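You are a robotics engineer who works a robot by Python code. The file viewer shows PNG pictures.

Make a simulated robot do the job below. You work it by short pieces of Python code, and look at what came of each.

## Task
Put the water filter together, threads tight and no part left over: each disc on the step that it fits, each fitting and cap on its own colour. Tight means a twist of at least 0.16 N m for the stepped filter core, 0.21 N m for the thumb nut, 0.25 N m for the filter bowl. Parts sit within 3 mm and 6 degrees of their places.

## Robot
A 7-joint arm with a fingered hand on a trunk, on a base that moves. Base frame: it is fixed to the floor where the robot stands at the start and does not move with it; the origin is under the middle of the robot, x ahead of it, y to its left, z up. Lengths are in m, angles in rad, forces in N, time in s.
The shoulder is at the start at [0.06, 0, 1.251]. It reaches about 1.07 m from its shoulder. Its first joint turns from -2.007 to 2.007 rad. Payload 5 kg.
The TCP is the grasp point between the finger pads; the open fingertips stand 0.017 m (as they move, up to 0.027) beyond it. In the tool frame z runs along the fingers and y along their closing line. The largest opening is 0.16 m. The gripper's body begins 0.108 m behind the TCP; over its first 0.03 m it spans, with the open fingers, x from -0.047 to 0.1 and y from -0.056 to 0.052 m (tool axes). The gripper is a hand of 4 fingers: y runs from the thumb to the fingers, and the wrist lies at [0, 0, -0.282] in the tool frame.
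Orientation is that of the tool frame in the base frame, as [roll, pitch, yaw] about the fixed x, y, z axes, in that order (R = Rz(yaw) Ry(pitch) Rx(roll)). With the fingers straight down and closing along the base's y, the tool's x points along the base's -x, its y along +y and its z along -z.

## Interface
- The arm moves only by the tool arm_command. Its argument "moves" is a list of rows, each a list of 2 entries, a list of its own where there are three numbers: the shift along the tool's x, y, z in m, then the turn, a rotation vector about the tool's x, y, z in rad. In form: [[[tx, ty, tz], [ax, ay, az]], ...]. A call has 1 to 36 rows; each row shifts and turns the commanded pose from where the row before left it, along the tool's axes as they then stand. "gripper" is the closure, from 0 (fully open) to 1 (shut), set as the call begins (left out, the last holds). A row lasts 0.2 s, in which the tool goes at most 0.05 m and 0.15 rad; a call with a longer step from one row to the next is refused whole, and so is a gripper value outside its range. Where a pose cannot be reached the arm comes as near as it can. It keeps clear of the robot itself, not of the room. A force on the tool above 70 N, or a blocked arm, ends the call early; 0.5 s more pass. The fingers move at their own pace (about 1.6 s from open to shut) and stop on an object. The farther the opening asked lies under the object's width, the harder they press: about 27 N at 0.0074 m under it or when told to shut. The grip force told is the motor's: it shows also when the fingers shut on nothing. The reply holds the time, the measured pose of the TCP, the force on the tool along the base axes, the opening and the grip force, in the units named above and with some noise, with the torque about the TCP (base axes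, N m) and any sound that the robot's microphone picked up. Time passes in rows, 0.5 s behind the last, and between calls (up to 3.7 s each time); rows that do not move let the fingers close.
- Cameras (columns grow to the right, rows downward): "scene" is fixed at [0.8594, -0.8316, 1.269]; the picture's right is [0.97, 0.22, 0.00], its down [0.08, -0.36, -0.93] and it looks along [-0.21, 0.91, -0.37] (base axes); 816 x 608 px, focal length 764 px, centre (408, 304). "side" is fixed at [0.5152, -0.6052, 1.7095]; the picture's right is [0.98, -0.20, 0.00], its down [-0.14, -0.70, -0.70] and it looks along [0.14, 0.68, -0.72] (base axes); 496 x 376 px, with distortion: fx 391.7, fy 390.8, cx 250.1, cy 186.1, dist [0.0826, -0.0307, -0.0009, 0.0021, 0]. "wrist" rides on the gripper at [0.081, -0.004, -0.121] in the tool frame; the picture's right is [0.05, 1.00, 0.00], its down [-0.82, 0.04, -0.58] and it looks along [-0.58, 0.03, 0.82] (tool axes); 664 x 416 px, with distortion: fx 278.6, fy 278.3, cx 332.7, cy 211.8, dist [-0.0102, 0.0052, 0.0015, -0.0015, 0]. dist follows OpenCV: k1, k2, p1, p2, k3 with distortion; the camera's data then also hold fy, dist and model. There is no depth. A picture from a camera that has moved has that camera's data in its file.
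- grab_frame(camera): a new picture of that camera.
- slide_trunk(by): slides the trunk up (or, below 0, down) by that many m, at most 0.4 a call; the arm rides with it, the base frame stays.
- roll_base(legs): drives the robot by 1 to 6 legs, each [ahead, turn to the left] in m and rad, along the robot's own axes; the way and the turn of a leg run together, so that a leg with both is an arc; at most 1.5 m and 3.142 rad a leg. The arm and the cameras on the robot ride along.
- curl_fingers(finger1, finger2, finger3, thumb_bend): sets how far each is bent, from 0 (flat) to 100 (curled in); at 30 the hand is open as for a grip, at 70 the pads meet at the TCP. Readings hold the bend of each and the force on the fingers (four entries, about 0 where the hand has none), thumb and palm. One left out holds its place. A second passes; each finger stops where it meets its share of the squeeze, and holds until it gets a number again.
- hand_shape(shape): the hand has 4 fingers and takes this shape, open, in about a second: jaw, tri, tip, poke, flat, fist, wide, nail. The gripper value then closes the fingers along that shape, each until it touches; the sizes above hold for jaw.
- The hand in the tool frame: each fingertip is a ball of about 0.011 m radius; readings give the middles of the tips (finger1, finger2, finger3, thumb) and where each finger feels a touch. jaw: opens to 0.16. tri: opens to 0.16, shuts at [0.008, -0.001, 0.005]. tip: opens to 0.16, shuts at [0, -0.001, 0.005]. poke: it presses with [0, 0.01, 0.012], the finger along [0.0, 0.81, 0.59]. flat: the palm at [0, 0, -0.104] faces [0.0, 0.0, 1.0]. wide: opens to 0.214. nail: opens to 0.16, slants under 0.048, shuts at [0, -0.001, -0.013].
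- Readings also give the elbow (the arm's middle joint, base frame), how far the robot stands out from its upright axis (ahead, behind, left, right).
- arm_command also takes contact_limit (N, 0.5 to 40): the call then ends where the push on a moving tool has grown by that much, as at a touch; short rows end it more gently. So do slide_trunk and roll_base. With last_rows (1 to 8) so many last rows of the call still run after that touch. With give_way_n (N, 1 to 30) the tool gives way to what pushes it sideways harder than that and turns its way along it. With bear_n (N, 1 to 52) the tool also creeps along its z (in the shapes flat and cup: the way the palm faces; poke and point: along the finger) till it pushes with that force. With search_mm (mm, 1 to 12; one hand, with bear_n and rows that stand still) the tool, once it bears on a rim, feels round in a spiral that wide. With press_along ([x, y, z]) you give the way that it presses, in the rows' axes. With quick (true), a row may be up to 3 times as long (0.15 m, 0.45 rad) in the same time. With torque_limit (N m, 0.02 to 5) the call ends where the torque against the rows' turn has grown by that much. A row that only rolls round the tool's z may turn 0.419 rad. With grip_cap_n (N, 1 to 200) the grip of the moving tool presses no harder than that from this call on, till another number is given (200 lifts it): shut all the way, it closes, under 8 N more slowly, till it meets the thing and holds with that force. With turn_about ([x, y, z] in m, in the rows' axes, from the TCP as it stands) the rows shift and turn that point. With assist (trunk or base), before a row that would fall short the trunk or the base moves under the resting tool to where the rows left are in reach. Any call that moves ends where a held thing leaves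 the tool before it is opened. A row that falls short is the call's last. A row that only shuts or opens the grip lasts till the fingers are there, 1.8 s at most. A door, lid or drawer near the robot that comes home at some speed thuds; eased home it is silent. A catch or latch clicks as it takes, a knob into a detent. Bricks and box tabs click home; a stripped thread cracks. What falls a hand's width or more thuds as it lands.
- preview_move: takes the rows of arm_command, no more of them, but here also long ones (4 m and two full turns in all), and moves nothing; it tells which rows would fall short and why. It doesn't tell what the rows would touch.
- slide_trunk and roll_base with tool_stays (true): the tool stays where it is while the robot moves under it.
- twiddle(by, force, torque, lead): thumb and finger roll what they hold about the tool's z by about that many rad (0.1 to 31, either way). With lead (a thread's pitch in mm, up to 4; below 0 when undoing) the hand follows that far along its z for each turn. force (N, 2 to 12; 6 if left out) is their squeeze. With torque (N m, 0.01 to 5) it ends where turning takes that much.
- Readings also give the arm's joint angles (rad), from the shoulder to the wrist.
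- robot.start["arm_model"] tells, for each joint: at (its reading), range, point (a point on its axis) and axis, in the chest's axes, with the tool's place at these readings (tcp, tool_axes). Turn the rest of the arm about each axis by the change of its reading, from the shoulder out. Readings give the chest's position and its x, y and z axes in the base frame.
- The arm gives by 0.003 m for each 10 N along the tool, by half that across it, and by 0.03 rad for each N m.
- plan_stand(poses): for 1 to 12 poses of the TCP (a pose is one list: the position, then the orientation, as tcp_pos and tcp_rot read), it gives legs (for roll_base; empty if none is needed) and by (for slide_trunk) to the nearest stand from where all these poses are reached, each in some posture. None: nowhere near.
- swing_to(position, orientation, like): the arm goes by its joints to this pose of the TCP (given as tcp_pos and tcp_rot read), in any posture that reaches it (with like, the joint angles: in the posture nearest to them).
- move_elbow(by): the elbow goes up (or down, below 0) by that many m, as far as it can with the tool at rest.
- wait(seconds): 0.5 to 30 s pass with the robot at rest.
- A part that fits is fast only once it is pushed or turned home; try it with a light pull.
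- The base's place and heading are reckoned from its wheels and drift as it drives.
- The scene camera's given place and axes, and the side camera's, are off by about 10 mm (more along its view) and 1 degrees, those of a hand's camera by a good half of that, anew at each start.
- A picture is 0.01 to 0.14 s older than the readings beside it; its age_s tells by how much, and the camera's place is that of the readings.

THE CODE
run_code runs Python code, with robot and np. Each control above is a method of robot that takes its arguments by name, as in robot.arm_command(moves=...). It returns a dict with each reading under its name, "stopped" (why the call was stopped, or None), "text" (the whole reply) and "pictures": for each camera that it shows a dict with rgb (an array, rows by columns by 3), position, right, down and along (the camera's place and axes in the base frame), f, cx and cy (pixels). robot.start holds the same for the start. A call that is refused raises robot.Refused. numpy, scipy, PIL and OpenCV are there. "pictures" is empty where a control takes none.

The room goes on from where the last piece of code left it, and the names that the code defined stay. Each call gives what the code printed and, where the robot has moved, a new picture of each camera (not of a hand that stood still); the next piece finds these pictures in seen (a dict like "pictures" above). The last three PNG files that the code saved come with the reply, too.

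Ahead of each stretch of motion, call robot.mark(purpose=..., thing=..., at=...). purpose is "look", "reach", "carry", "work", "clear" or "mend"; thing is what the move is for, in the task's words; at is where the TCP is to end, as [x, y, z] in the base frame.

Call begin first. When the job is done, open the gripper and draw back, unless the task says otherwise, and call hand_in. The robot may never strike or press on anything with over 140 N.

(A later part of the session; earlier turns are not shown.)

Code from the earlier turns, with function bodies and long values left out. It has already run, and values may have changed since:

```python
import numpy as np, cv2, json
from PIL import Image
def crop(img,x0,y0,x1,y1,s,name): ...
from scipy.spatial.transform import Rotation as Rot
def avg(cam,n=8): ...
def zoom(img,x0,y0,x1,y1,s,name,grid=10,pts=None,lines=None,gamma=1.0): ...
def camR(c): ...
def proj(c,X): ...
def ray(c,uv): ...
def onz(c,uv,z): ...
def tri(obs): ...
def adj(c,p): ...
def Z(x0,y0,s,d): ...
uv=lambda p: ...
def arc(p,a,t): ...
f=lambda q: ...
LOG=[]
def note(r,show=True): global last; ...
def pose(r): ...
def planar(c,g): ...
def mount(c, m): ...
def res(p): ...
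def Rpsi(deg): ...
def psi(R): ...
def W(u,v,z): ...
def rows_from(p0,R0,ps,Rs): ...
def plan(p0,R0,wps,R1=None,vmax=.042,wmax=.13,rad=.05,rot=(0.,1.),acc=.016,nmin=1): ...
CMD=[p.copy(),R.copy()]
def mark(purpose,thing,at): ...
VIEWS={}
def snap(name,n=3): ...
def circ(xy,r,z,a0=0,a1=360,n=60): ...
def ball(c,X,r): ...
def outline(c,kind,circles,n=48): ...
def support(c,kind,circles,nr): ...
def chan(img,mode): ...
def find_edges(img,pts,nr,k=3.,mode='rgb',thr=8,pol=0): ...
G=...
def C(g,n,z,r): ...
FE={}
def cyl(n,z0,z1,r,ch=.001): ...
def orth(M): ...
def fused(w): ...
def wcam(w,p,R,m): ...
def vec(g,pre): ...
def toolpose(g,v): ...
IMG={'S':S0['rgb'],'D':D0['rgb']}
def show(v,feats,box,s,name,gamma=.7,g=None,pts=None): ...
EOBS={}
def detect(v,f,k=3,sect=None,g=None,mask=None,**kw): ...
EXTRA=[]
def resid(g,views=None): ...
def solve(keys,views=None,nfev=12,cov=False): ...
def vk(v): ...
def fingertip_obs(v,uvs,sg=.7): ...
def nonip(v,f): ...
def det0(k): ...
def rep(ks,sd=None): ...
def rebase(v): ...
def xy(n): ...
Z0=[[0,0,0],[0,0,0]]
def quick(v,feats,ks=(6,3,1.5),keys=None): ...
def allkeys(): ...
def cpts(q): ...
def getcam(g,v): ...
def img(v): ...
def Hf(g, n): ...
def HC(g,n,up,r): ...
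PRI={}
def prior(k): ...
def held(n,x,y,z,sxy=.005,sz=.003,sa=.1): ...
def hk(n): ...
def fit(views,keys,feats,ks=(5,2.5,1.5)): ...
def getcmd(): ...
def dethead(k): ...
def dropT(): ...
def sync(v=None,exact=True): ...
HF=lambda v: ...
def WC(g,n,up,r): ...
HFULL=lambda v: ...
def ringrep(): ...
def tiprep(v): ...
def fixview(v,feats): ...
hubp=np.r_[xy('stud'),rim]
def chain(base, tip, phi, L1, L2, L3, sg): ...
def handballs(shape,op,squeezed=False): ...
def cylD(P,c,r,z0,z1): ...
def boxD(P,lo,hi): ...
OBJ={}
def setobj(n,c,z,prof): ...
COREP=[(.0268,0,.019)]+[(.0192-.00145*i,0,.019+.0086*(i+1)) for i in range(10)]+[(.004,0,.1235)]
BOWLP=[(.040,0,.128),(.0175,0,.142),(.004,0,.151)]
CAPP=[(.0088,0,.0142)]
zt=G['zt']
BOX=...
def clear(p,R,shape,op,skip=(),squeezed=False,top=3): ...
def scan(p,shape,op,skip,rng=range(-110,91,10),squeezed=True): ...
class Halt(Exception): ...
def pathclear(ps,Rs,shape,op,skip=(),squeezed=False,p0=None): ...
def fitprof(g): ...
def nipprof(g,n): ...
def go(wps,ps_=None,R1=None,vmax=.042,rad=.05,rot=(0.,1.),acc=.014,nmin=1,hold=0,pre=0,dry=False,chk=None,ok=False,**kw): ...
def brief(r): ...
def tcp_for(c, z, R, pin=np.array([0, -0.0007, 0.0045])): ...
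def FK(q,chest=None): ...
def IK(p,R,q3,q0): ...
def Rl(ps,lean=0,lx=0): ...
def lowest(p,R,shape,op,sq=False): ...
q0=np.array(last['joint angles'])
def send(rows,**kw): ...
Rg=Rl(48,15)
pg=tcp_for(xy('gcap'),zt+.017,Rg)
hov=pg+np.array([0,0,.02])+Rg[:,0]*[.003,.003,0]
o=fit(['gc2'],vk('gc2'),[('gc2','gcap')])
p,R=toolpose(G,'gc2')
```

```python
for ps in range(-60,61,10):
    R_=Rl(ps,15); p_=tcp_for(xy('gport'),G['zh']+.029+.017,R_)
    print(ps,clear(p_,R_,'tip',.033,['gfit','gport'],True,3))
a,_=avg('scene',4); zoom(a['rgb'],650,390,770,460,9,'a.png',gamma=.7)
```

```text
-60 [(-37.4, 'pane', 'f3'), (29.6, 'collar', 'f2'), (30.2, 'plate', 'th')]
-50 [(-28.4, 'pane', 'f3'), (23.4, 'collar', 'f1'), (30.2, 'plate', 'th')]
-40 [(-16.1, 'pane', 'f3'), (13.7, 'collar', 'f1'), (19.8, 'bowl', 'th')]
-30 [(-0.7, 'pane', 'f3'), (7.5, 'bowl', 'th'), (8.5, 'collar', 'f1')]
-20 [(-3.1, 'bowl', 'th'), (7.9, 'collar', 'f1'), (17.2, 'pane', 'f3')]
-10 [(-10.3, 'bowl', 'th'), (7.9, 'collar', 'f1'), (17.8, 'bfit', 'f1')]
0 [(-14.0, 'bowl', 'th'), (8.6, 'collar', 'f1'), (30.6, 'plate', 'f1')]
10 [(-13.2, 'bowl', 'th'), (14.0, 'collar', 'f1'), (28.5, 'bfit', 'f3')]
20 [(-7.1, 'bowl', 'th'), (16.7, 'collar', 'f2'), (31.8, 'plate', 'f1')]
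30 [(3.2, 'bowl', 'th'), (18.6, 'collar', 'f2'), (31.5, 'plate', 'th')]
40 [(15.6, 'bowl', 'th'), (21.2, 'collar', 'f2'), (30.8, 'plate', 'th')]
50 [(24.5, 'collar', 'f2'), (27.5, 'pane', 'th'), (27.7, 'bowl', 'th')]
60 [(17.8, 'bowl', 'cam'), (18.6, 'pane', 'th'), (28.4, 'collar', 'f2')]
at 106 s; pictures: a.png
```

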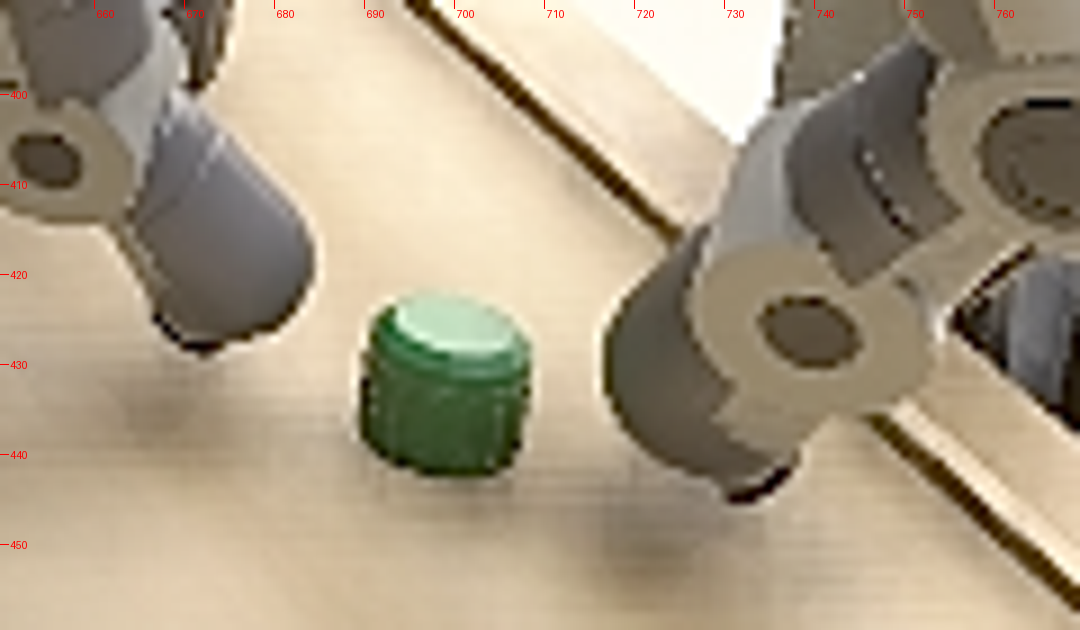

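```python
d=R.T@np.array([0,0,-.0006])+[.0009,0,0]
r=send([[list(d),[0,0,0]],Z0,Z0],gripper=1-.0105/.16,grip_cap_n=16)
mark('carry','green cap',tcp_for(xy('gport'),G['zh']+.046,Rl(48,15)))
r=go([CMD[0]+[0,0,.012],CMD[0]+[0,0,.035]+Rg[:,0]*[.012,.012,0]],acc=.008,rad=.01,nmin=3)
snap('gc3')
zoom(img('gc3'),240,140,420,280,6,'a.png',gamma=.7)
```

```text
t 106.6 stop:  | tcp [ 1.0074 -0.087   0.8665] uv [ 0.8788 -0.5002] psi 48.2 tilt [0.0735 0.2504] | d_cmd [ 1.6  1.4 -0.5]
   F [0.8, -0.1, 0.8] M [-0.01, -0.03, 0.0] open 0.013 grip 14.4 ff [0.0, 1.8, 0.0, 0.1, 1.8, 0.0] j7 -2.969
   tips [[0.0294, 0.1208, -0.0123], [0.0001, 0.0161, 0.0072], [-0.0297, 0.1227, -0.0132], [-0.0001, -0.0214, 0.0042]] {'mean force': [0.11, 0.07, 0.18], 'touch': [None, [-0.0002, 0.0083, 0.0082], None, [-0.0002, -0.0096, 0.0077]]}
t 107.7 stop: stopped in row 4: the held thing left the tool; the commanded pose is now the measured one | tcp [ 1.0063 -0.0918  0.8858] uv [ 0.8758 -0.5041] psi 48.2 tilt [0.0729 0.2486] | d_cmd [  3.9   7.7 -16.2]
   F [0.8, -0.5, 0.6] M [-0.01, 0.01, -0.03] open 0.0096 grip 0.1 ff [0.0, 0.0, 0.0, 0.0, 0.1, 0.1] j7 -2.972
   tips [[0.03, 0.1214, -0.0135], [-0.0006, 0.0154, 0.0059], [-0.0305, 0.1218, -0.0123], [0.0002, -0.0181, 0.0045]] {}
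Traceback (most recent call last):
  File "code77", line 5, in <module>
    r=go([CMD[0]+[0,0,.012],CMD[0]+[0,0,.035]+Rg[:,0]*[.012,.012,0]],acc=.008,rad=.01,nmin=3)
  File "code59", line 14, in go
    if r['stopped'] and not('contact_limit' in kw and 'force on the tool changed' in r['stopped']): raise Halt(r['stopped'])
                                                                                                    ^^^^^^^^^^^^^^^^^^^^^^^^
Halt: stopped in row 4: the held thing left the tool; the commanded pose is now the measured one
at 108 s; pictures: scene, wrist, side
```

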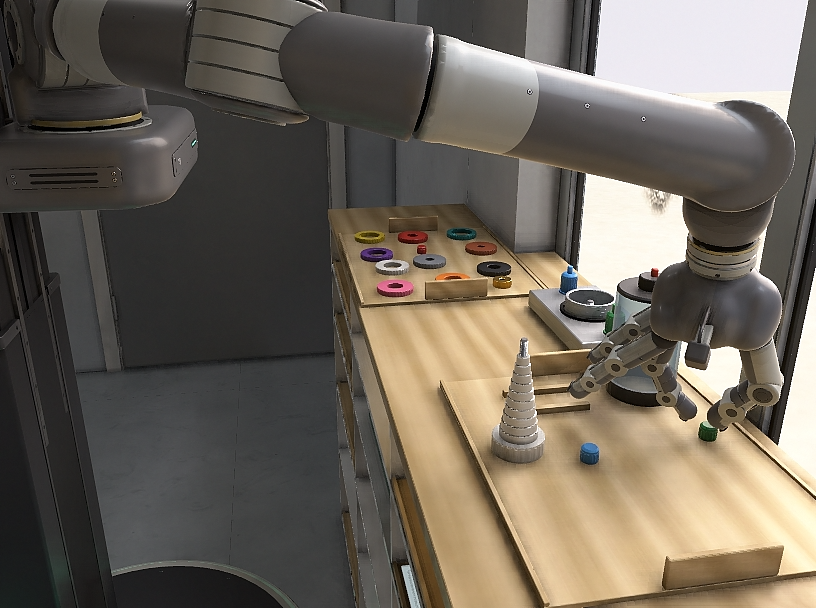

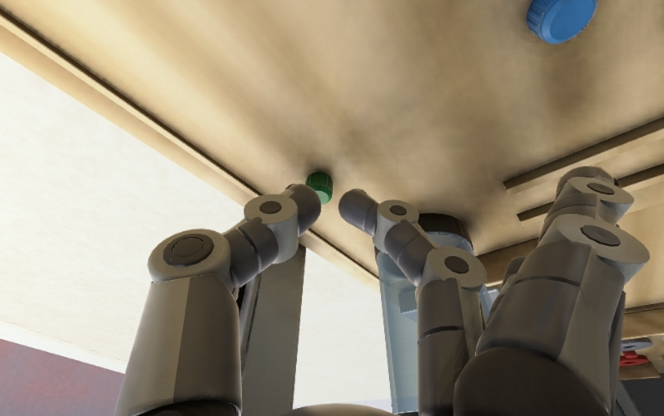

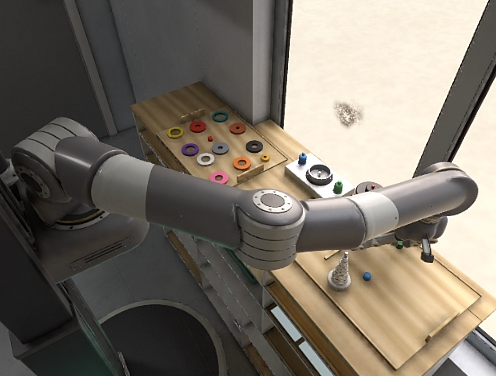

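```python
CMD[:]=getcmd(); snap('gc3'); a,_=avg('scene',5); IMG['S_gc3']=a['rgb']
A=zoom(a['rgb'],665,395,745,455,9,None,gamma=.7); B=zoom(img('gc3'),280,160,360,220,9,None,gamma=.6)
im=Image.new('RGB',(1440,540)); im.paste(A,(0,0)); im.paste(B,(720,0)); im.save('a.png')
print(LOG[-2]['text'][:700])
```

```text
clock: 106.6
tcp_pos: [1.0074, -0.087, 0.8665]
tcp_rot: [3.138, 0.264, -1.87]
contact_force: [0.8, -0.1, 0.8]
mean force: [0.11, 0.07, 0.18]
moment: [-0.01, -0.03, 0.0]
opening: 0.013
grasp_force: 14.4
shape: tip
bend: [3.0, 67.0, 2.0, 66.0]
finger forces: [0.0, 1.8, 0.0, 0.1, 1.8, 0.0]
fingertips: [[0.0294, 0.1208, -0.0123], [0.0001, 0.0161, 0.0072], [-0.0297, 0.1227, -0.0132], [-0.0001, -0.0214, 0.0042]]
touch: [-, [-0.0002, 0.0083, 0.0082], -, [-0.0002, -0.0096, 0.0077]]
joint angles: [1.033, 1.587, 1.285, 1.025, -1.599, 1.386, -2.969]
elbow: [0.6104, -0.2481, 1.2344]
joints allow a turn about the tool's z of: [5.934, 0.0]
trunk travel left (down, up): [-0.861, 0.129]
robot x, y, heading:
at 108 s; pictures: scene, wrist, side, a.png
```

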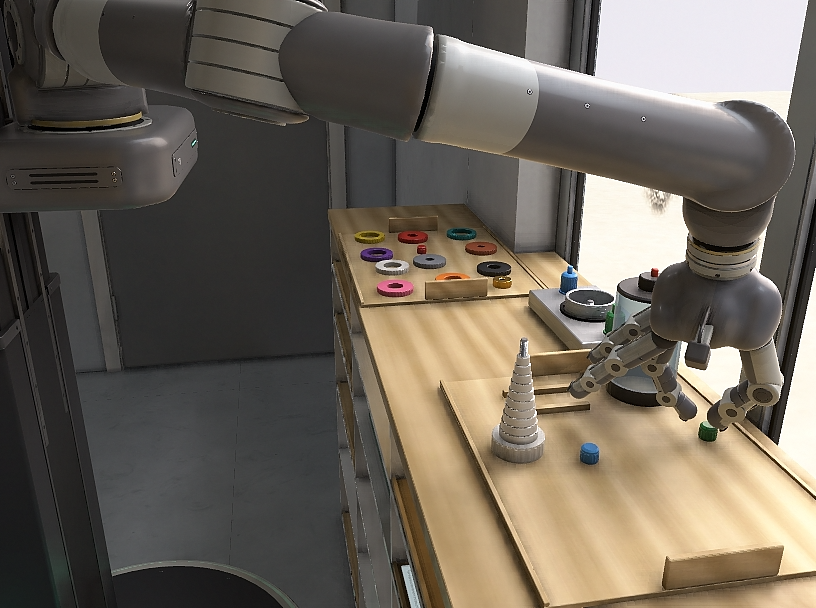

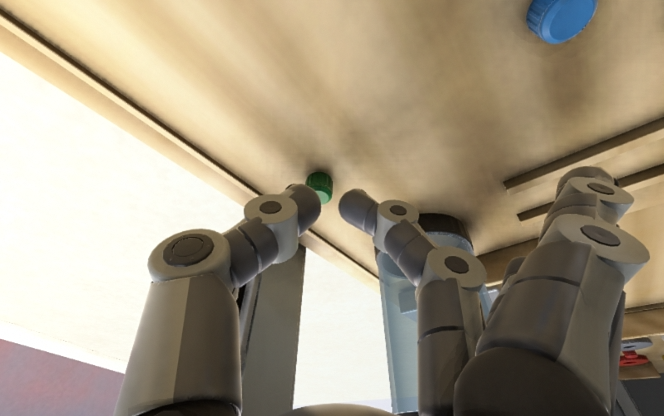

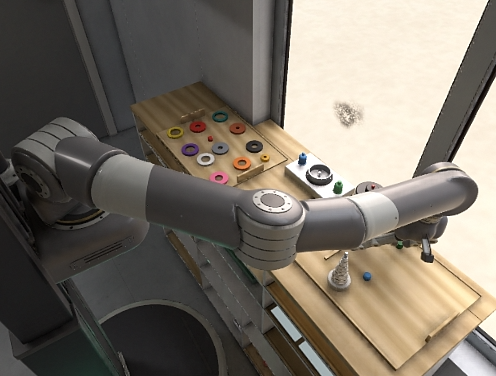

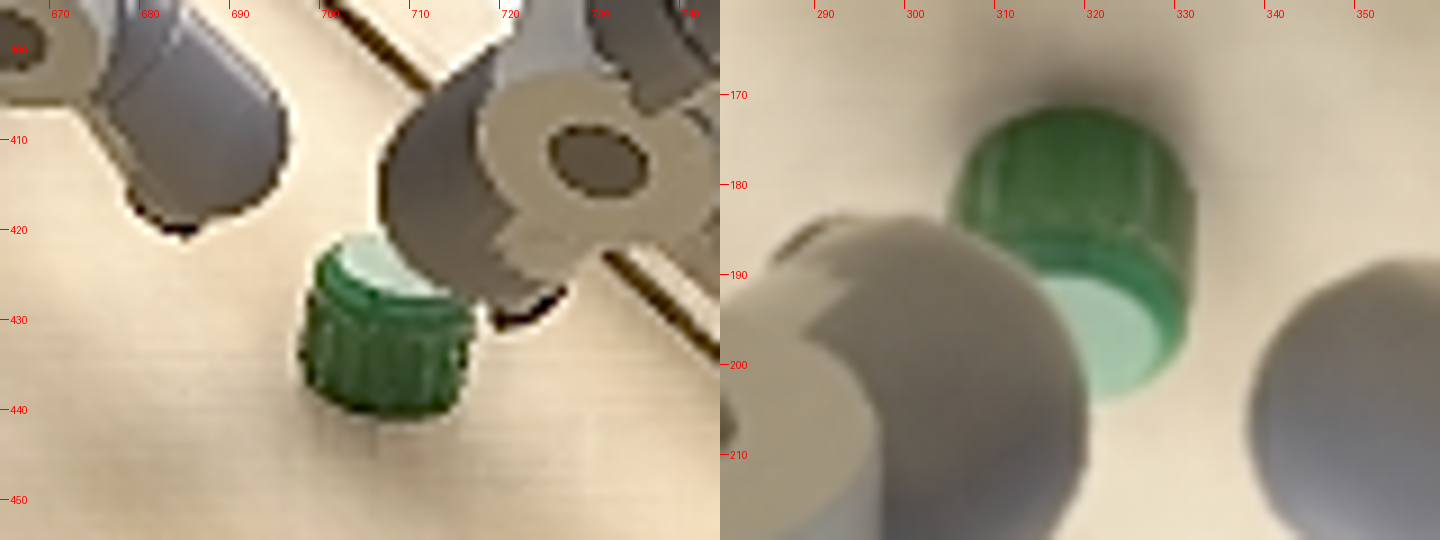

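```python
for L in LOG:
    ff=L['finger forces']
    if max(ff)>.5 or L['grasp_force']>1:
        print(L['clock'],L['shape'],'z %.4f'%L['tcp_pos'][2],'op',L['opening'],'g',L['grasp_force'],ff,L['bend'],[t[1:] for t in (L['fingertips'][1],L['fingertips'][3])],[None if t is None else t for t in (L['touch'][1],L['touch'][3])] if L.get('touch') else None,'F',L['contact_force'])
```

```text
11.3 jaw z 0.8637 op 0.1042 g 0.1 [2.2, 1.2, 0.2, 0.0, 0.1, 0.0] [44.0, 44.0, 44.0, 45.0] [[0.0632, 0.0053], [-0.0652, 0.0051]] [[0.0021, 0.0659, 0.0177], None] F [0.4, 0.4, 2.2]
13.0 jaw z 0.8638 op 0.0851 g 0.1 [1.5, 1.6, 1.4, 0.0, 0.1, 0.0] [52.0, 52.0, 52.0, 46.0] [[0.0479, 0.006], [-0.0635, 0.0048]] [[0.0029, 0.0471, 0.018], None] F [1.3, 1.9, 3.7]
14.0 jaw z 0.8641 op 0.075 g 0.1 [1.4, 2.4, 1.2, 0.1, 0.0, 0.1] [56.0, 56.0, 57.0, 46.0] [[0.0382, 0.0057], [-0.0635, 0.0048]] [[0.0033, 0.0369, 0.0181], None] F [1.1, 2.5, 4.6]
15.5 jaw z 0.8641 op 0.0655 g 0.0 [2.3, 1.5, 1.2, 0.0, 0.3, 0.1] [64.0, 58.0, 64.0, 46.0] [[0.0346, 0.0062], [-0.0635, 0.0048]] [[0.0034, 0.0334, 0.018], [-0.001, -0.0551, 0.0132]] F [0.3, 0.7, 4.8]
16.5 jaw z 0.8646 op 0.0627 g 4.6 [1.5, 2.3, 1.4, 0.1, 4.1, 0.0] [64.0, 59.0, 64.0, 47.0] [[0.033, 0.0064], [-0.0607, 0.0042]] [[0.0025, 0.0316, 0.0171], [-0.0004, -0.0548, 0.0134]] F [-0.2, -0.6, 5.0]
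21.4 jaw z 0.9248 op 0.0 g 7.4 [0.2, 0.1, 0.1, 0.0, 0.0, 0.1] [72.0, 71.0, 72.0, 70.0] [[0.0077, 0.0067], [-0.0102, 0.0041]] None F [-0.6, 0.1, 0.9]
29.1 nail z 0.8435 op 0.0165 g 0.0 [0.1, 0.7, 0.0, 0.0, 2.8, 0.0] [2.0, 71.0, 1.0, 57.0] [[0.0179, -0.0118], [-0.0212, -0.0142]] [[-0.0002, 0.0179, -0.0026], [-0.0004, -0.0216, -0.0023]] F [-0.3, -0.3, 3.4]
30.8 nail z 0.8456 op 0.0 g 5.0 [2.5, 3.9, 2.8, 0.0, 2.9, 0.1] [8.0, 75.0, 9.0, 86.0] [[0.0088, -0.0122], [-0.0138, -0.0137]] [[-0.0013, 0.0014, -0.0035], [-0.001, -0.0048, -0.0071]] F [0.8, 2.4, 5.3]
32.0 nail z 0.8705 op 0.0 g 5.1 [0.1, 4.5, 0.1, 0.0, 3.4, 0.0] [12.0, 75.0, 17.0, 86.0] [[0.0088, -0.0122], [-0.0138, -0.0137]] [[-0.0009, 0.002, -0.004], [-0.0001, -0.0051, -0.0063]] F [-0.4, -0.1, -0.9]
37.1 nail z 0.9206 op 0.0 g 5.0 [0.0, 4.5, 0.0, 0.0, 4.6, 0.1] [12.0, 75.0, 18.0, 86.0] [[0.0088, -0.0122], [-0.0138, -0.0137]] [[-0.0015, 0.0012, -0.0029], [-0.0007, -0.0053, -0.0059]] F [0.0, 1.2, -1.0]
38.2 nail z 0.8987 op 0.0 g 5.3 [0.0, 4.5, 0.0, 0.0, 4.6, 0.0] [12.0, 75.0, 18.0, 86.0] [[0.0088, -0.0122], [-0.0138, -0.0137]] [[-0.0024, 0.0013, -0.0026], [-0.0015, -0.0054, -0.0058]] F [-0.2, -0.8, 0.5]
39.4 nail z 0.8882 op 0.0 g 4.7 [0.0, 4.6, 0.0, 0.0, 4.6, 0.0] [12.0, 75.0, 18.0, 86.0] [[0.0088, -0.0122], [-0.0138, -0.0137]] [[-0.003, 0.0011, -0.0037], [-0.0014, -0.0054, -0.0069]] F [-0.4, 0.6, 0.0]
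44.1 nail z 0.8850 op 0.019 g 0.1 [0.0, 1.3, 0.0, 0.0, 0.0, 0.1] [1.0, 71.0, 1.0, 56.0] [[0.0197, -0.0114], [-0.0228, -0.0138]] [[0.006, 0.0222, -0.0041], None] F [1.2, 0.5, 0.9]
47.2 nail z 0.8778 op 0.0191 g 0.0 [0.0, 1.8, 0.0, 0.0, 0.7, 0.0] [1.0, 71.0, 1.0, 56.0] [[0.0195, -0.0118], [-0.0228, -0.0138]] [[0.0057, 0.0213, -0.0019], [0.0106, -0.0174, -0.014]] F [2.3, 1.3, 1.4]
56.8 fingers z 0.9130 op 0.0736 g 1.8 [3.7, 0.0, 0.1, 0.0, 0.0, 0.0] [57.0, 53.0, 57.0, 53.0] [[0.0444, 0.0059], [-0.0466, 0.0048]] [None, None] F [3.1, 0.4, 2.0]
60.5 fingers z 0.9024 op 0.0743 g 3.4 [1.5, 3.1, 0.1, 0.1, 1.6, 0.0] [57.0, 53.0, 57.0, 53.0] [[0.0442, 0.0072], [-0.0467, 0.0058]] [[0.001, 0.0406, 0.0148], [0.0021, -0.0421, 0.0154]] F [-1.7, -0.8, 6.0]
62.6 fingers z 0.9110 op 0.0459 g 2.0 [0.1, 4.1, 0.0, 0.1, 0.0, 0.0] [57.0, 59.0, 67.0, 68.0] [[0.0323, 0.0088], [-0.0162, 0.0035]] [[-0.0013, 0.0315, 0.0208], None] F [-4.0, -0.9, 1.3]
67.6 fingers z 0.9100 op 0.0465 g 0.5 [0.1, 0.0, 0.0, 0.0, 1.2, 0.0] [57.0, 68.0, 68.0, 67.0] [[0.014, 0.0061], [-0.0163, 0.0036]] [None, [-0.0051, -0.0199, 0.0195]] F [0.2, 0.0, 1.0]
76.0 tip z 0.8710 op 0.0206 g 14.9 [0.0, 13.2, 0.0, 0.0, 13.3, 0.0] [13.0, 66.0, 13.0, 65.0] [[0.02, 0.0049], [-0.0206, 0.0027]] [[0.0002, 0.0128, 0.0066], [-0.0003, -0.0127, 0.0044]] F [0.3, -0.9, 0.7]
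79.6 tip z 0.9150 op 0.0197 g 9.7 [0.0, 8.7, 0.0, 0.1, 8.5, 0.0] [27.0, 66.0, 27.0, 65.0] [[0.0197, 0.006], [-0.0224, 0.004]] [[0.0, 0.012, 0.0058], [0.0004, -0.0121, 0.0046]] F [-1.0, 0.2, -0.2]
80.4 tip z 0.9092 op 0.0197 g 9.6 [0.0, 8.6, 0.1, 0.0, 8.7, 0.1] [27.0, 66.0, 27.0, 65.0] [[0.0197, 0.006], [-0.0224, 0.004]] [[-0.0002, 0.0121, 0.0063], [0.0001, -0.0117, 0.0035]] F [0.2, 0.0, 0.7]
82.6 tip z 0.8940 op 0.0204 g 12.3 [0.0, 11.3, 0.0, 0.0, 11.2, 0.0] [27.0, 66.0, 27.0, 65.0] [[0.0197, 0.006], [-0.0211, 0.0033]] [[-0.0002, 0.0127, 0.0063], [0.0004, -0.0123, 0.0042]] F [-0.3, -1.0, 2.2]
84.2 tip z 0.8943 op 0.0204 g 12.7 [0.0, 11.1, 0.0, 0.1, 10.8, 0.0] [27.0, 66.0, 27.0, 65.0] [[0.0197, 0.006], [-0.0224, 0.004]] [[0.0005, 0.0119, 0.0062], [-0.0001, -0.0127, 0.0046]] F [-0.4, 0.7, -0.2]
91.2 tip z 0.8708 op 0.0223 g 20.3 [0.0, 16.5, 0.0, 0.0, 16.5, 0.0] [14.0, 66.0, 14.0, 64.0] [[0.0181, 0.0053], [-0.023, 0.0026]] [[0.0, 0.0114, 0.0051], [0.0, -0.0123, 0.0032]] F [0.3, 0.2, 0.8]
94.9 tip z 0.9157 op 0.0219 g 19.9 [0.0, 16.4, 0.0, 0.0, 16.4, 0.0] [24.0, 66.0, 27.0, 64.0] [[0.0181, 0.0053], [-0.023, 0.0026]] [[-0.0003, 0.0104, 0.0046], [0.0002, -0.0116, 0.0026]] F [-0.5, 0.1, 0.1]
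95.8 tip z 0.9079 op 0.0219 g 20.1 [0.1, 16.4, 0.0, 0.0, 16.4, 0.1] [24.0, 66.0, 27.0, 64.0] [[0.0181, 0.0053], [-0.023, 0.0026]] [[-0.0001, 0.011, 0.0044], [-0.0004, -0.0121, 0.0031]] F [0.3, -0.2, 0.2]
98.0 tip z 0.8930 op 0.022 g 19.8 [0.0, 17.2, 0.0, 0.1, 17.4, 0.0] [24.0, 66.0, 27.0, 64.0] [[0.0181, 0.0053], [-0.023, 0.0026]] [[-0.0002, 0.0115, 0.005], [-0.0002, -0.0119, 0.0033]] F [0.6, 0.1, 1.3]
106.6 tip z 0.8665 op 0.013 g 14.4 [0.0, 1.8, 0.0, 0.1, 1.8, 0.0] [3.0, 67.0, 2.0, 66.0] [[0.0161, 0.0072], [-0.0214, 0.0042]] [[-0.0002, 0.0083, 0.0082], [-0.0002, -0.0096, 0.0077]] F [0.8, -0.1, 0.8]
at 108 s; pictures: none, as the robot has not moved
```

```python
c=getcam(G,'gc3'); old=xy('gcap').copy()
q=onz(c,np.array([[322,197.]]),zt+.0157); q=np.ravel(q); print(uv(q))
G['gcap_x'],G['gcap_y']=q[:2]
for k in('gcap_x','gcap_y'): PRI[k]=(G[k],.01)
for k in[k for k in EOBS if k[1]=='gcap']: del EOBS[k]
print([e for e in EXTRA][:3], len(EXTRA))
o=fit(['gc3','S_gc3'],['gcap_x','gcap_y'],[('gc3','gcap',[(200,420)]),('S_gc3','gcap',[(0,260)])])
print(o,uv(np.r_[xy('gcap'),0]),(xy('gcap')-old)*1e3)
setobj('gcap',xy('gcap'),zt,CAPP)
A=show('gc3',['gcap'],(280,160,360,220),9,None); B=show('S_gc3',['gcap'],(665,395,745,455),9,None)
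im=Image.new('RGB',(1440,540)); im.paste(A,(0,0)); im.paste(B,(720,0)); im.save('a.png')
print(BOX['rails'],BOX['post'],BOX['h1'],BOX['h2'],BOX['h3'],BOX['h4'])
```

```text
[[ 0.8872 -0.4979  0.8622]]
[<function fingertip_obs.<locals>.fn at 0x7f70ddfba340>, <function <lambda> at 0x7f70ddfba3e0>, <function <lambda> at 0x7f70ddfba480>] 4
(np.float64(12.409638710669295), 51, {'gcap_x': np.float64(0.00010284697389358025), 'gcap_y': np.float64(0.00012743311801736447)}) [[ 0.8897 -0.499   0.    ]] [9.7351 5.3226]
((0.68, -0.425, 0), (0.78, -0.355, np.float64(0.8544608436612984))) ((0.955, -0.51, 0), (2, -0.42, 3)) ((0.685, 0.315, 0), (0.79, 0.327, np.float64(0.8764608436612984))) ((0.68, -0.053, 0), (0.78, -0.041, np.float64(0.8764608436612984))) ((0.735, -0.332, 0), (0.84, -0.32, np.float64(0.8764608436612984))) ((0.728, -0.7, 0), (0.83, -0.688, np.float64(0.8764608436612984)))
at 108 s; pictures: a.png
```

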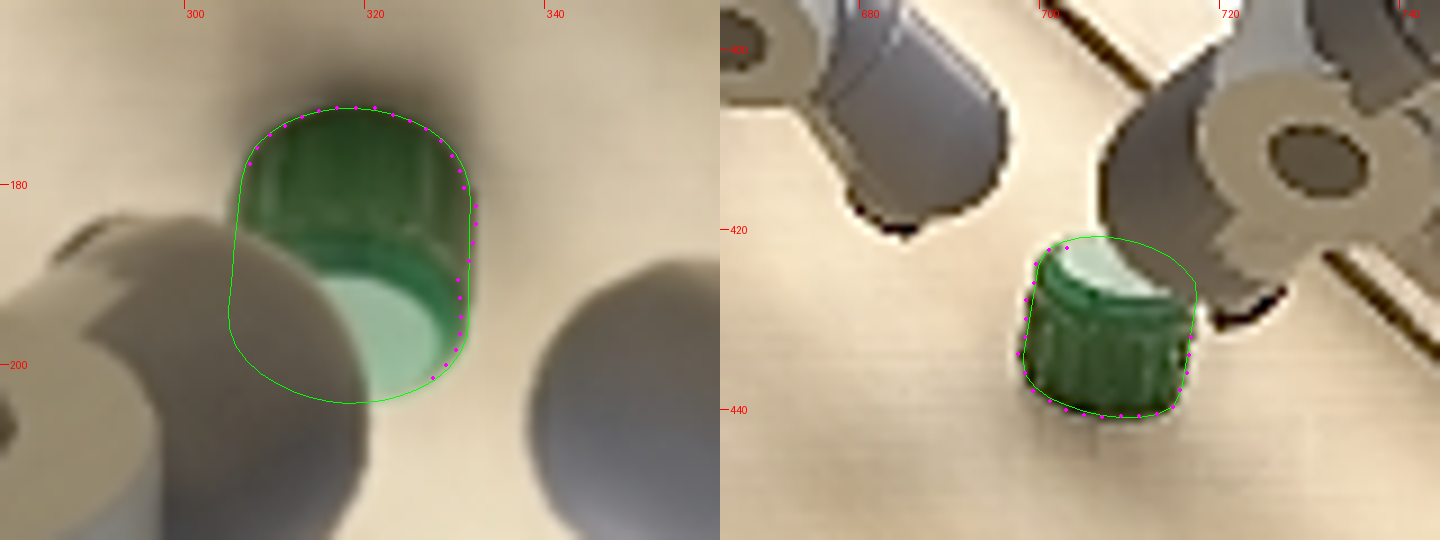

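```python
q0=np.array(last['joint angles'])
res=[]
for ps in(44,46,47,48,49,50,51):
    for lean in(10,15,20,25,30):
        for lx in(0,):
            R=Rl(ps,lean,lx); p=tcp_for(xy('gcap'),zt+.017,R)
            j=max(IK(p,R,q3,q0)[0][6] for q3 in(1.25,1.45))
            if j>-3.0: res.append((clear(p,R,'tip',.026,['gcap'],False,2),ps,lean,round(j,3),lowest(p,R,'tip',.017)['f1']))
for x in sorted(res,reverse=True)[:8]: print(x)
for ps in(0,6,12,18):
  for lx in(-4,-8):
    R=Rl(ps,0,lx); p=tcp_for(xy('gcap'),zt+.019,R); print('jaw',ps,lx,clear(p,R,'jaw',.026,['gcap'],False,2))
PN=np.array([0,-.001,-.0025])
for dx in(.02,.03,.04,.05):
    c_=xy('gcap')+(Rpsi(48)[:2,0])*dx
    for ps in(35,40,45):
        R=Rl(ps); p=tcp_for(c_,zt,R,PN); j=max(IK(p,R,q3,q0)[0][6] for q3 in(1.,1.25))
        print(dx,ps,round(j,2),clear(p,R,'nail',.03,['gcap'],False,3))
```

```text
([(0.8, 'bowl', 'f3'), (9.6, 'rails', 'f1')], 47, 20, np.float64(-2.997), 12.2)
([(-1.1, 'bowl', 'f3'), (8.3, 'rails', 'f1')], 46, 20, np.float64(-2.97), 12.2)
([(-1.2, 'bowl', 'f3'), (12.8, 'rails', 'f1')], 48, 15, np.float64(-2.981), 15.1)
([(-1.4, 'bowl', 'f3'), (3.7, 'rails', 'f1')], 44, 25, np.float64(-2.956), 9.2)
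([(-2.1, 'bowl', 'f3'), (14.4, 'post', 'body')], 50, 10, np.float64(-2.996), 18.0)
([(-3.1, 'bowl', 'f3'), (11.6, 'rails', 'f1')], 47, 15, np.float64(-2.956), 15.1)
([(-3.8, 'bowl', 'f3'), (14.9, 'post', 'body')], 49, 10, np.float64(-2.973), 18.0)
([(-4.9, 'bowl', 'f3'), (6.2, 'rails', 'f1')], 44, 20, np.float64(-2.916), 12.2)
jaw 0 -4 [(0.8, 'bowl', 'f1'), (3.3, 'post', 'box')]
jaw 0 -8 [(3.3, 'post', 'box'), (5.4, 'bowl', 'f1')]
jaw 6 -4 [(1.8, 'post', 'wrist'), (2.8, 'bowl', 'f2')]
jaw 6 -8 [(4.4, 'post', 'box'), (7.3, 'bowl', 'f2')]
jaw 12 -4 [(-0.2, 'post', 'wrist'), (2.3, 'bowl', 'f2')]
jaw 12 -8 [(1.3, 'post', 'wrist'), (6.9, 'bowl', 'f2')]
jaw 18 -4 [(-2.2, 'post', 'wrist'), (3.2, 'bowl', 'f2')]
jaw 18 -8 [(-2.7, 'post', 'wrist'), (7.6, 'bowl', 'f2')]
0.02 35 -2.69 [(-17.1, 'bowl', 'f3'), (-6.6, 'rails', 'f1'), (17.3, 'post', 'wrist')]
0.02 40 -2.78 [(-8.1, 'bowl', 'f3'), (1.6, 'rails', 'f1'), (15.1, 'post', 'body')]
0.02 45 -2.87 [(0.4, 'bowl', 'f3'), (10.8, 'rails', 'f1'), (13.4, 'post', 'body')]
0.03 35 -2.7 [(-7.2, 'bowl', 'f3'), (0.4, 'rails', 'f1'), (24.6, 'post', 'wrist')]
0.03 40 -2.78 [(1.9, 'bowl', 'f3'), (8.9, 'rails', 'f1'), (24.2, 'post', 'body')]
0.03 45 -2.87 [(10.4, 'bowl', 'f3'), (11.6, 'rails', 'f3'), (22.1, 'post', 'body')]
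0.04 35 -2.7 [(2.7, 'bowl', 'f3'), (7.7, 'rails', 'f1'), (32.4, 'post', 'wrist')]
0.04 40 -2.79 [(11.8, 'bowl', 'f3'), (14.7, 'rails', 'f3'), (32.4, 'post', 'wrist')]
0.04 45 -2.88 [(4.9, 'rails', 'f3'), (20.4, 'bowl', 'f3'), (26.9, 'bcap', 'f1')]
0.05 35 -2.71 [(12.6, 'bowl', 'f3'), (15.1, 'rails', 'f1'), (35.5, 'bcap', 'f1')]
0.05 40 -2.8 [(8.0, 'rails', 'f3'), (21.7, 'bowl', 'f3'), (27.0, 'bcap', 'f1')]
0.05 45 -2.88 [(-1.5, 'rails', 'f3'), (18.6, 'bcap', 'f1'), (26.5, 'core', 'f1')]
at 108 s; pictures: none, as the robot has not moved
```

```python
print(BOWLP,COREP)
sv=OBJ['bowl']; setobj('bowl',hubp[:2],G['zh']+.0035,BOWLP)
qa=np.array([.3,1.,.3,1.36,-.58,.98,-2.7])
for n in('gport','bport'):
  out=[]
  for ps in(30,40,50,55,60,65,70):
    for lean,lx in((0,0),(8,-2),(15,-4),(20,-5),(25,-6)):
        R=Rl(ps,lean,lx); p=tcp_for(xy(n),G['zh']+.029,R,PN); j=[round(IK(p,R,q3,qa)[0][6],2) for q3 in(.35,1.2)]
        out.append((clear(p,R,'nail',.028,[n,n[0]+'fit','plate','collar'],True,2),ps,lean,j))
  for lean in(0,8,15,20,25):
    for x in sorted([o for o in out if o[2]==lean],reverse=True)[:2]: print(n,x)
OBJ['bowl']=sv
```

```text
[(0.04, 0, 0.128), (0.0175, 0, 0.142), (0.004, 0, 0.151)] [(0.0268, 0, 0.019), (0.0192, 0, 0.0276), (0.01775, 0, 0.036199999999999996), (0.0163, 0, 0.0448), (0.014849999999999999, 0, 0.0534), (0.013399999999999999, 0, 0.062), (0.011949999999999999, 0, 0.0706), (0.010499999999999999, 0, 0.0792), (0.009049999999999999, 0, 0.0878), (0.007599999999999999, 0, 0.0964), (0.006149999999999999, 0, 0.105), (0.004, 0, 0.1235)]
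gport ([(-9.8, 'bowl', 'f3'), (7.5, 'pane', 'th')], 70, 0, [np.float64(-2.98), np.float64(-2.75)])
gport ([(-13.1, 'bowl', 'f3'), (9.6, 'pane', 'th')], 65, 0, [np.float64(-2.89), np.float64(-2.66)])
gport ([(3.5, 'bowl', 'f3'), (8.3, 'pane', 'th')], 70, 8, [np.float64(-3.17), np.float64(-2.83)])
gport ([(0.0, 'bowl', 'f3'), (10.9, 'pane', 'th')], 65, 8, [np.float64(-3.07), np.float64(-2.73)])
gport ([(10.3, 'bowl', 'f3'), (12.1, 'pane', 'th')], 65, 15, [np.float64(-3.24), np.float64(-2.81)])
gport ([(8.9, 'pane', 'th'), (14.2, 'bowl', 'f3')], 70, 15, [np.float64(-3.34), np.float64(-2.93)])
gport ([(13.2, 'pane', 'th'), (16.7, 'bowl', 'f3')], 65, 20, [np.float64(-3.36), np.float64(-2.87)])
gport ([(11.9, 'bowl', 'f3'), (17.3, 'pane', 'th')], 60, 20, [np.float64(-3.27), np.float64(-2.75)])
gport ([(16.4, 'bowl', 'f3'), (18.8, 'pane', 'th')], 60, 25, [np.float64(-3.39), np.float64(-2.81)])
gport ([(14.4, 'pane', 'th'), (22.2, 'bowl', 'f3')], 65, 25, [np.float64(-3.47), np.float64(-2.94)])
bport ([(-0.5, 'bowl', 'cam'), (10.6, 'pane', 'th')], 65, 0, [np.float64(-2.63), np.float64(-2.39)])
bport ([(-0.8, 'bowl', 'body'), (13.2, 'pane', 'th')], 60, 0, [np.float64(-2.54), np.float64(-2.3)])
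bport ([(-8.5, 'bowl', 'body'), (9.3, 'pane', 'th')], 70, 8, [np.float64(-2.89), np.float64(-2.52)])
bport ([(-12.5, 'bowl', 'body'), (12.0, 'pane', 'th')], 65, 8, [np.float64(-2.79), np.float64(-2.41)])
bport ([(-19.8, 'bowl', 'body'), (9.9, 'pane', 'th')], 70, 15, [np.float64(-3.07), np.float64(-2.58)])
bport ([(-25.7, 'bowl', 'body'), (13.1, 'pane', 'th')], 65, 15, [np.float64(-2.97), np.float64(-2.46)])
bport ([(-24.5, 'bowl', 'body'), (10.7, 'pane', 'th')], 70, 20, [np.float64(-3.2), np.float64(-2.63)])
bport ([(-31.3, 'bowl', 'body'), (14.2, 'pane', 'th')], 65, 20, [np.float64(-3.11), np.float64(-2.5)])
bport ([(-27.5, 'bowl', 'body'), (11.5, 'pane', 'th')], 70, 25, [np.float64(-3.33), np.float64(-2.69)])
bport ([(-30.0, 'bowl', 'body'), (15.4, 'pane', 'th')], 65, 25, [np.float64(-3.26), np.float64(-2.55)])
at 108 s; pictures: none, as the robot has not moved
```

```python
for ps in range(-50,81,10):
    R=Rl(ps); p=tcp_for(hubp[:2],G['zh']+.0415,R)
    print(ps,clear(p,R,'tip',.04,['plate'],True,3), [round(IK(p,R,q3,qa)[0][6],2) for q3 in(.35,1.2)])
print([k for k in G if 'core' in k], FE['core_f'])
Rc=Rl(15); pc=tcp_for(xy('core'),zt+.0415,Rc)
wp=[CMD[0]+Rg[:,0]*[.03,.03,0]+[0,0,.11],np.r_[pc[:2],1.01],pc]
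go(wp,R1=Rc,rot=(.25,.7),rad=.04,dry=True,chk=('tip',.048,['gcap'],False))
```

```text
-50 [(-31.0, 'pane', 'f3'), (4.2, 'collar', 'th'), (40.2, 'gfit', 'th')] [np.float64(-0.77), np.float64(-0.52)]
-40 [(-19.3, 'pane', 'f3'), (4.2, 'collar', 'th'), (29.6, 'bfit', 'f1')] [np.float64(-0.94), np.float64(-0.69)]
-30 [(-4.5, 'pane', 'f3'), (4.2, 'collar', 'th'), (19.6, 'bfit', 'f1')] [np.float64(-1.11), np.float64(-0.87)]
-20 [(4.2, 'collar', 'th'), (13.0, 'pane', 'f3'), (14.1, 'bfit', 'f1')] [np.float64(-1.29), np.float64(-1.04)]
-10 [(4.2, 'collar', 'th'), (14.7, 'bfit', 'f1'), (22.2, 'gfit', 'th')] [np.float64(-1.46), np.float64(-1.22)]
0 [(4.2, 'collar', 'th'), (19.6, 'bfit', 'f2'), (20.8, 'gfit', 'th')] [np.float64(-1.64), np.float64(-1.39)]
10 [(4.2, 'collar', 'th'), (14.8, 'bfit', 'f3'), (21.9, 'gfit', 'th')] [np.float64(-1.81), np.float64(-1.56)]
20 [(4.2, 'collar', 'th'), (14.1, 'bfit', 'f3'), (25.3, 'gfit', 'th')] [np.float64(-1.99), np.float64(-1.74)]
30 [(4.2, 'collar', 'th'), (19.6, 'bfit', 'f3'), (29.5, 'gfit', 'th')] [np.float64(-2.16), np.float64(-1.91)]
40 [(4.2, 'collar', 'th'), (26.6, 'pane', 'th'), (29.6, 'bfit', 'f3')] [np.float64(-2.34), np.float64(-2.09)]
50 [(4.2, 'collar', 'th'), (17.7, 'pane', 'th'), (39.5, 'gfit', 'th')] [np.float64(-2.51), np.float64(-2.26)]
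60 [(4.2, 'collar', 'th'), (10.7, 'pane', 'th'), (44.8, 'gfit', 'th')] [np.float64(-2.68), np.float64(-2.44)]
70 [(4.2, 'collar', 'th'), (5.9, 'pane', 'th'), (50.3, 'gfit', 'th')] [np.float64(-2.86), np.float64(-2.61)]
80 [(3.1, 'pane', 'th'), (4.2, 'collar', 'th'), (55.7, 'gfit', 'th')] [np.float64(-3.03), np.float64(-2.78)]
['core_r', 'core_h', 'core_H', 'core_sr', 'core_x', 'core_y'] ('hull', <function cyl.<locals>.<lambda> at 0x7f70de4c5c60>, {'mode': 'chroma', 'thr': 3})
13 rows; clearance [(7.3, 'core', 'f2', 13), (13.5, 'bowl', 'f3', 1), (28.7, 'rails', 'f2', 13), (38.7, 'pane', 'th', 1)]
every row is in reach
at 108 s; pictures: scene, wrist, side
```

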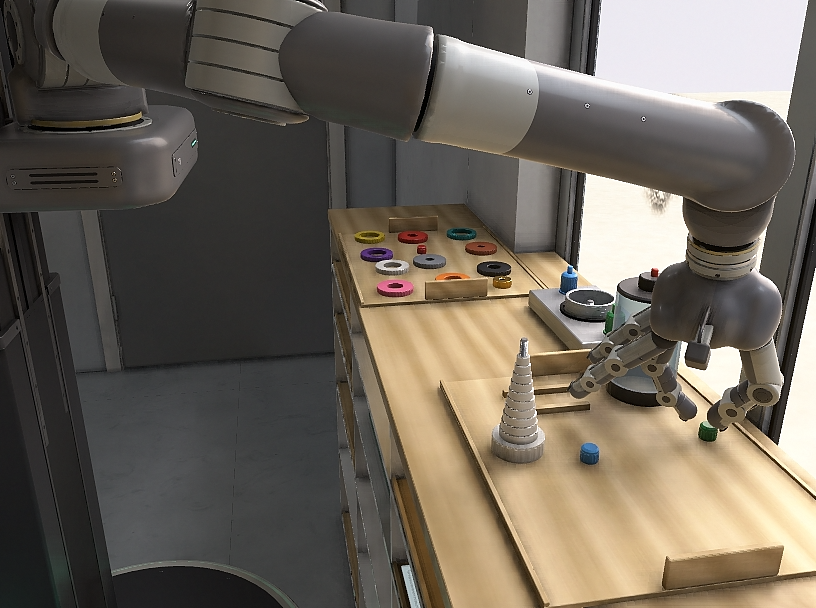

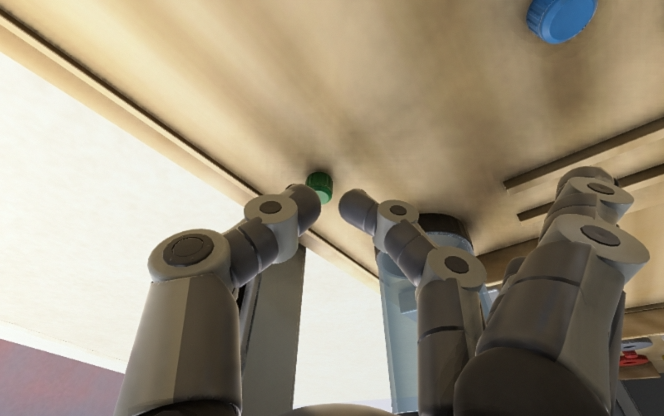

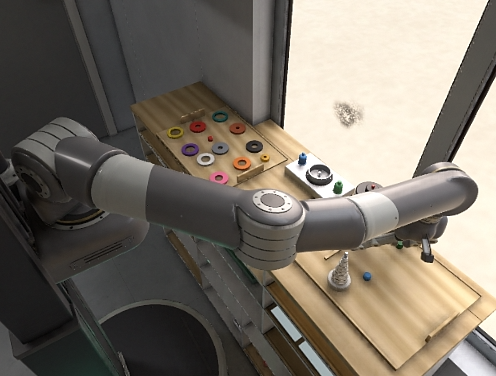

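```python
mark('reach','stepped filter core',pc)
r=go(wp,R1=Rc,rot=(.25,.7),rad=.04,chk=('tip',.048,['gcap'],False),gripper=1-.048/.16)
snap('co0'); print(last['joint angles'])
a,_=avg('scene',4); IMG['S_co0']=a['rgb']
show('co0',['core_f','bcap','gcap'],(140,60,540,416),3,'a.png')
```

```text
13 rows; clearance [(7.3, 'core', 'f2', 13), (13.5, 'bowl', 'f3', 1), (28.7, 'rails', 'f2', 13), (38.7, 'pane', 'th', 1)]
every row is in reach
t 110.8 stop:  | tcp [ 0.8222 -0.1524  0.8931] uv [ 0.6832 -0.4822] psi 15.1 tilt [-0.0041 -0.0013] | d_cmd [-0.1 -0.6  0.6]
   F [-0.4, 0.3, -0.3] M [0.0, -0.05, -0.02] open 0.047 grip 0.1 ff [0.0, 0.0, 0.1, 0.0, 0.0, 0.0] j7 -1.991
   tips [[0.0301, 0.1243, -0.015], [0.0003, 0.0334, 0.0066], [-0.03, 0.1246, -0.0157], [-0.0002, -0.0369, 0.004]] {}
[1.391, 1.332, 1.185, 1.773, -1.782, 1.367, -1.991]
at 111 s; pictures: scene, wrist, side, a.png
```

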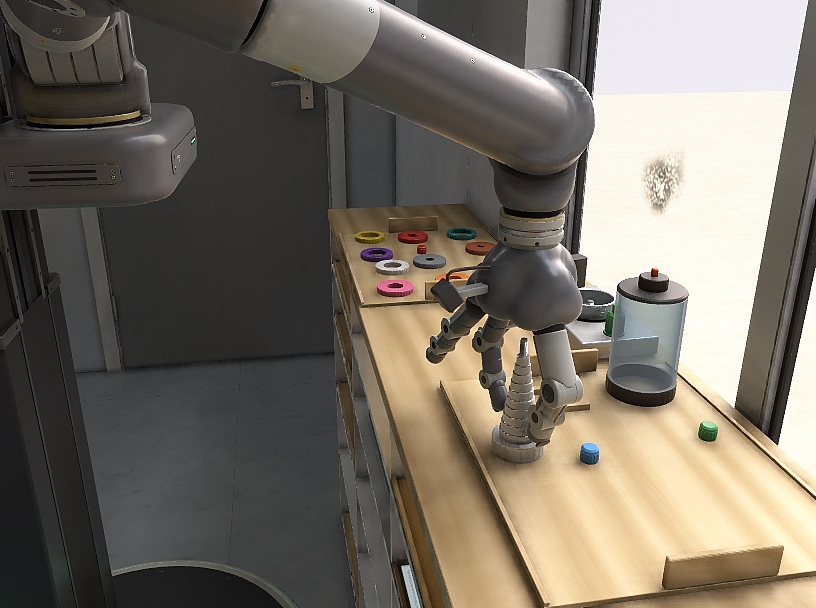

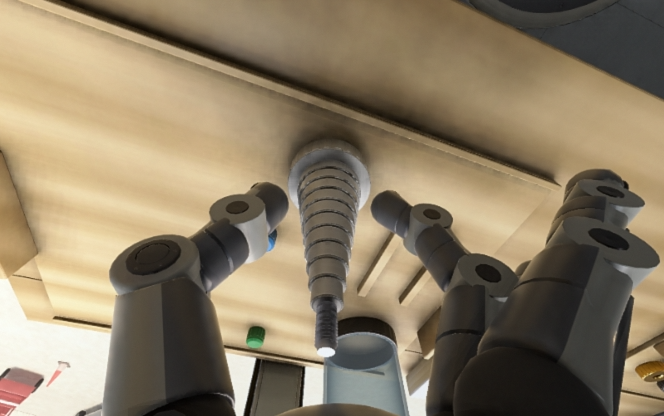

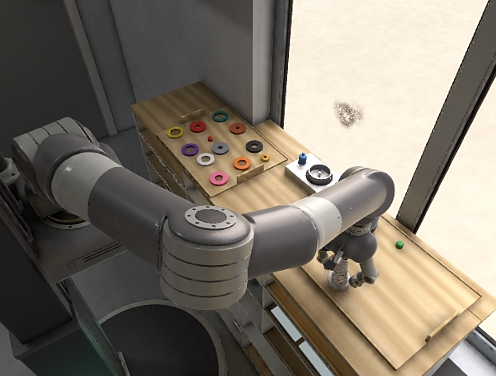

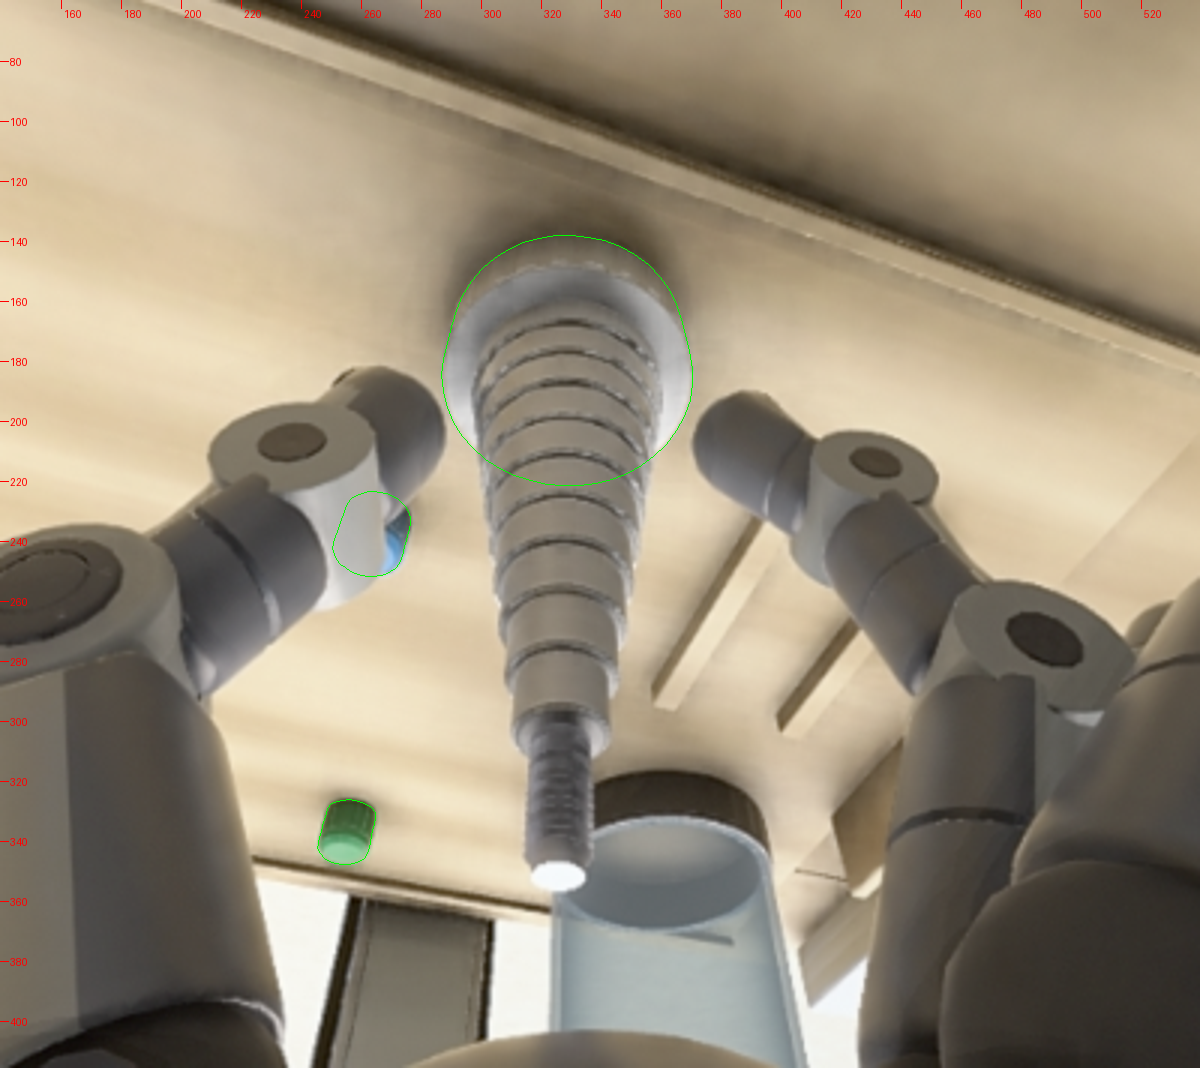

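```python
print(FE['stud_t'],FE['col_in'])
print({k:round(G[k],4) for k in G if 'core' in k})
for k,v in dict(st_h0=.019,st_dh=.0086,st_r0=.0192,st_dr=.00145,st_top=.1233,st_tr=.0032).items(): G[k]=v; PRI[k]=(v,.003)
def stepf(i): return lambda g:[C(g,'core',g['zt']+g['st_h0']+(i+1)*g['st_dh'],g['st_r0']-i*g['st_dr'])]
print('zt' in G, FE['stud_t'][1](G), FE['core_f'][1](G))
```

```text
('hull', <function <lambda> at 0x7f70ddfbbb00>, {'mode': 'rgb', 'pol': -1}) ('hull', <function <lambda> at 0x7f70ddfbb9c0>, {'mode': 'rgb', 'pol': 1})
{'core_r': np.float64(0.0271), 'core_h': np.float64(0.0191), 'core_H': np.float64(0.1247), 'core_sr': np.float64(0.004), 'core_x': np.float64(0.8228), 'core_y': np.float64(-0.1523)}
True [(np.float64(0.8860192363450218), np.float64(0.19451452674329586), np.float64(0.8846376518061123), np.float64(0.003939779368285673))] [(np.float64(0.8227899927400536), np.float64(-0.15231705116619093), np.float64(0.8464608436612984), np.float64(0.027090878622386023)), (np.float64(0.8227899927400536), np.float64(-0.15231705116619093), np.float64(0.8645204489212436), np.float64(0.027090878622386023)), (np.float64(0.8227899927400536), np.float64(-0.15231705116619093), np.float64(0.8655204489212436), np.float64(0.026090878622386023))]
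at 111 s; pictures: none, as the robot has not moved
```

```python
for i in range(10): FE['step%d'%i]=('hull',stepf(i),{'mode':'rgb'})
FE['core_t']=('hull',lambda g:[C(g,'core',g['zt']+g['st_top'],g['st_tr'])],{'mode':'rgb','pol':-1})
G['st_top']=.125
im=show('co0',['core_f','core_t']+['step%d'%i for i in range(10)],(275,130,385,250),8,None,pts=[])
im2=show('co0',['core_f','core_t']+['step%d'%i for i in range(10)],(290,245,365,365),8,None,pts=[])
I=Image.new('RGB',(880+600,960)); I.paste(im,(0,0)); I.paste(im2,(880,0)); I.save('a.png')
L=img('co0').astype(float).mean(2)[:,326:332].mean(1); from scipy.signal import find_peaks
pk,_=find_peaks(-L[135:360],prominence=6); print(pk+135)
```

```text
[158 167 177 187 199 211 225 240 257 276 298 320 324 330 337]
at 111 s; pictures: a.png
```

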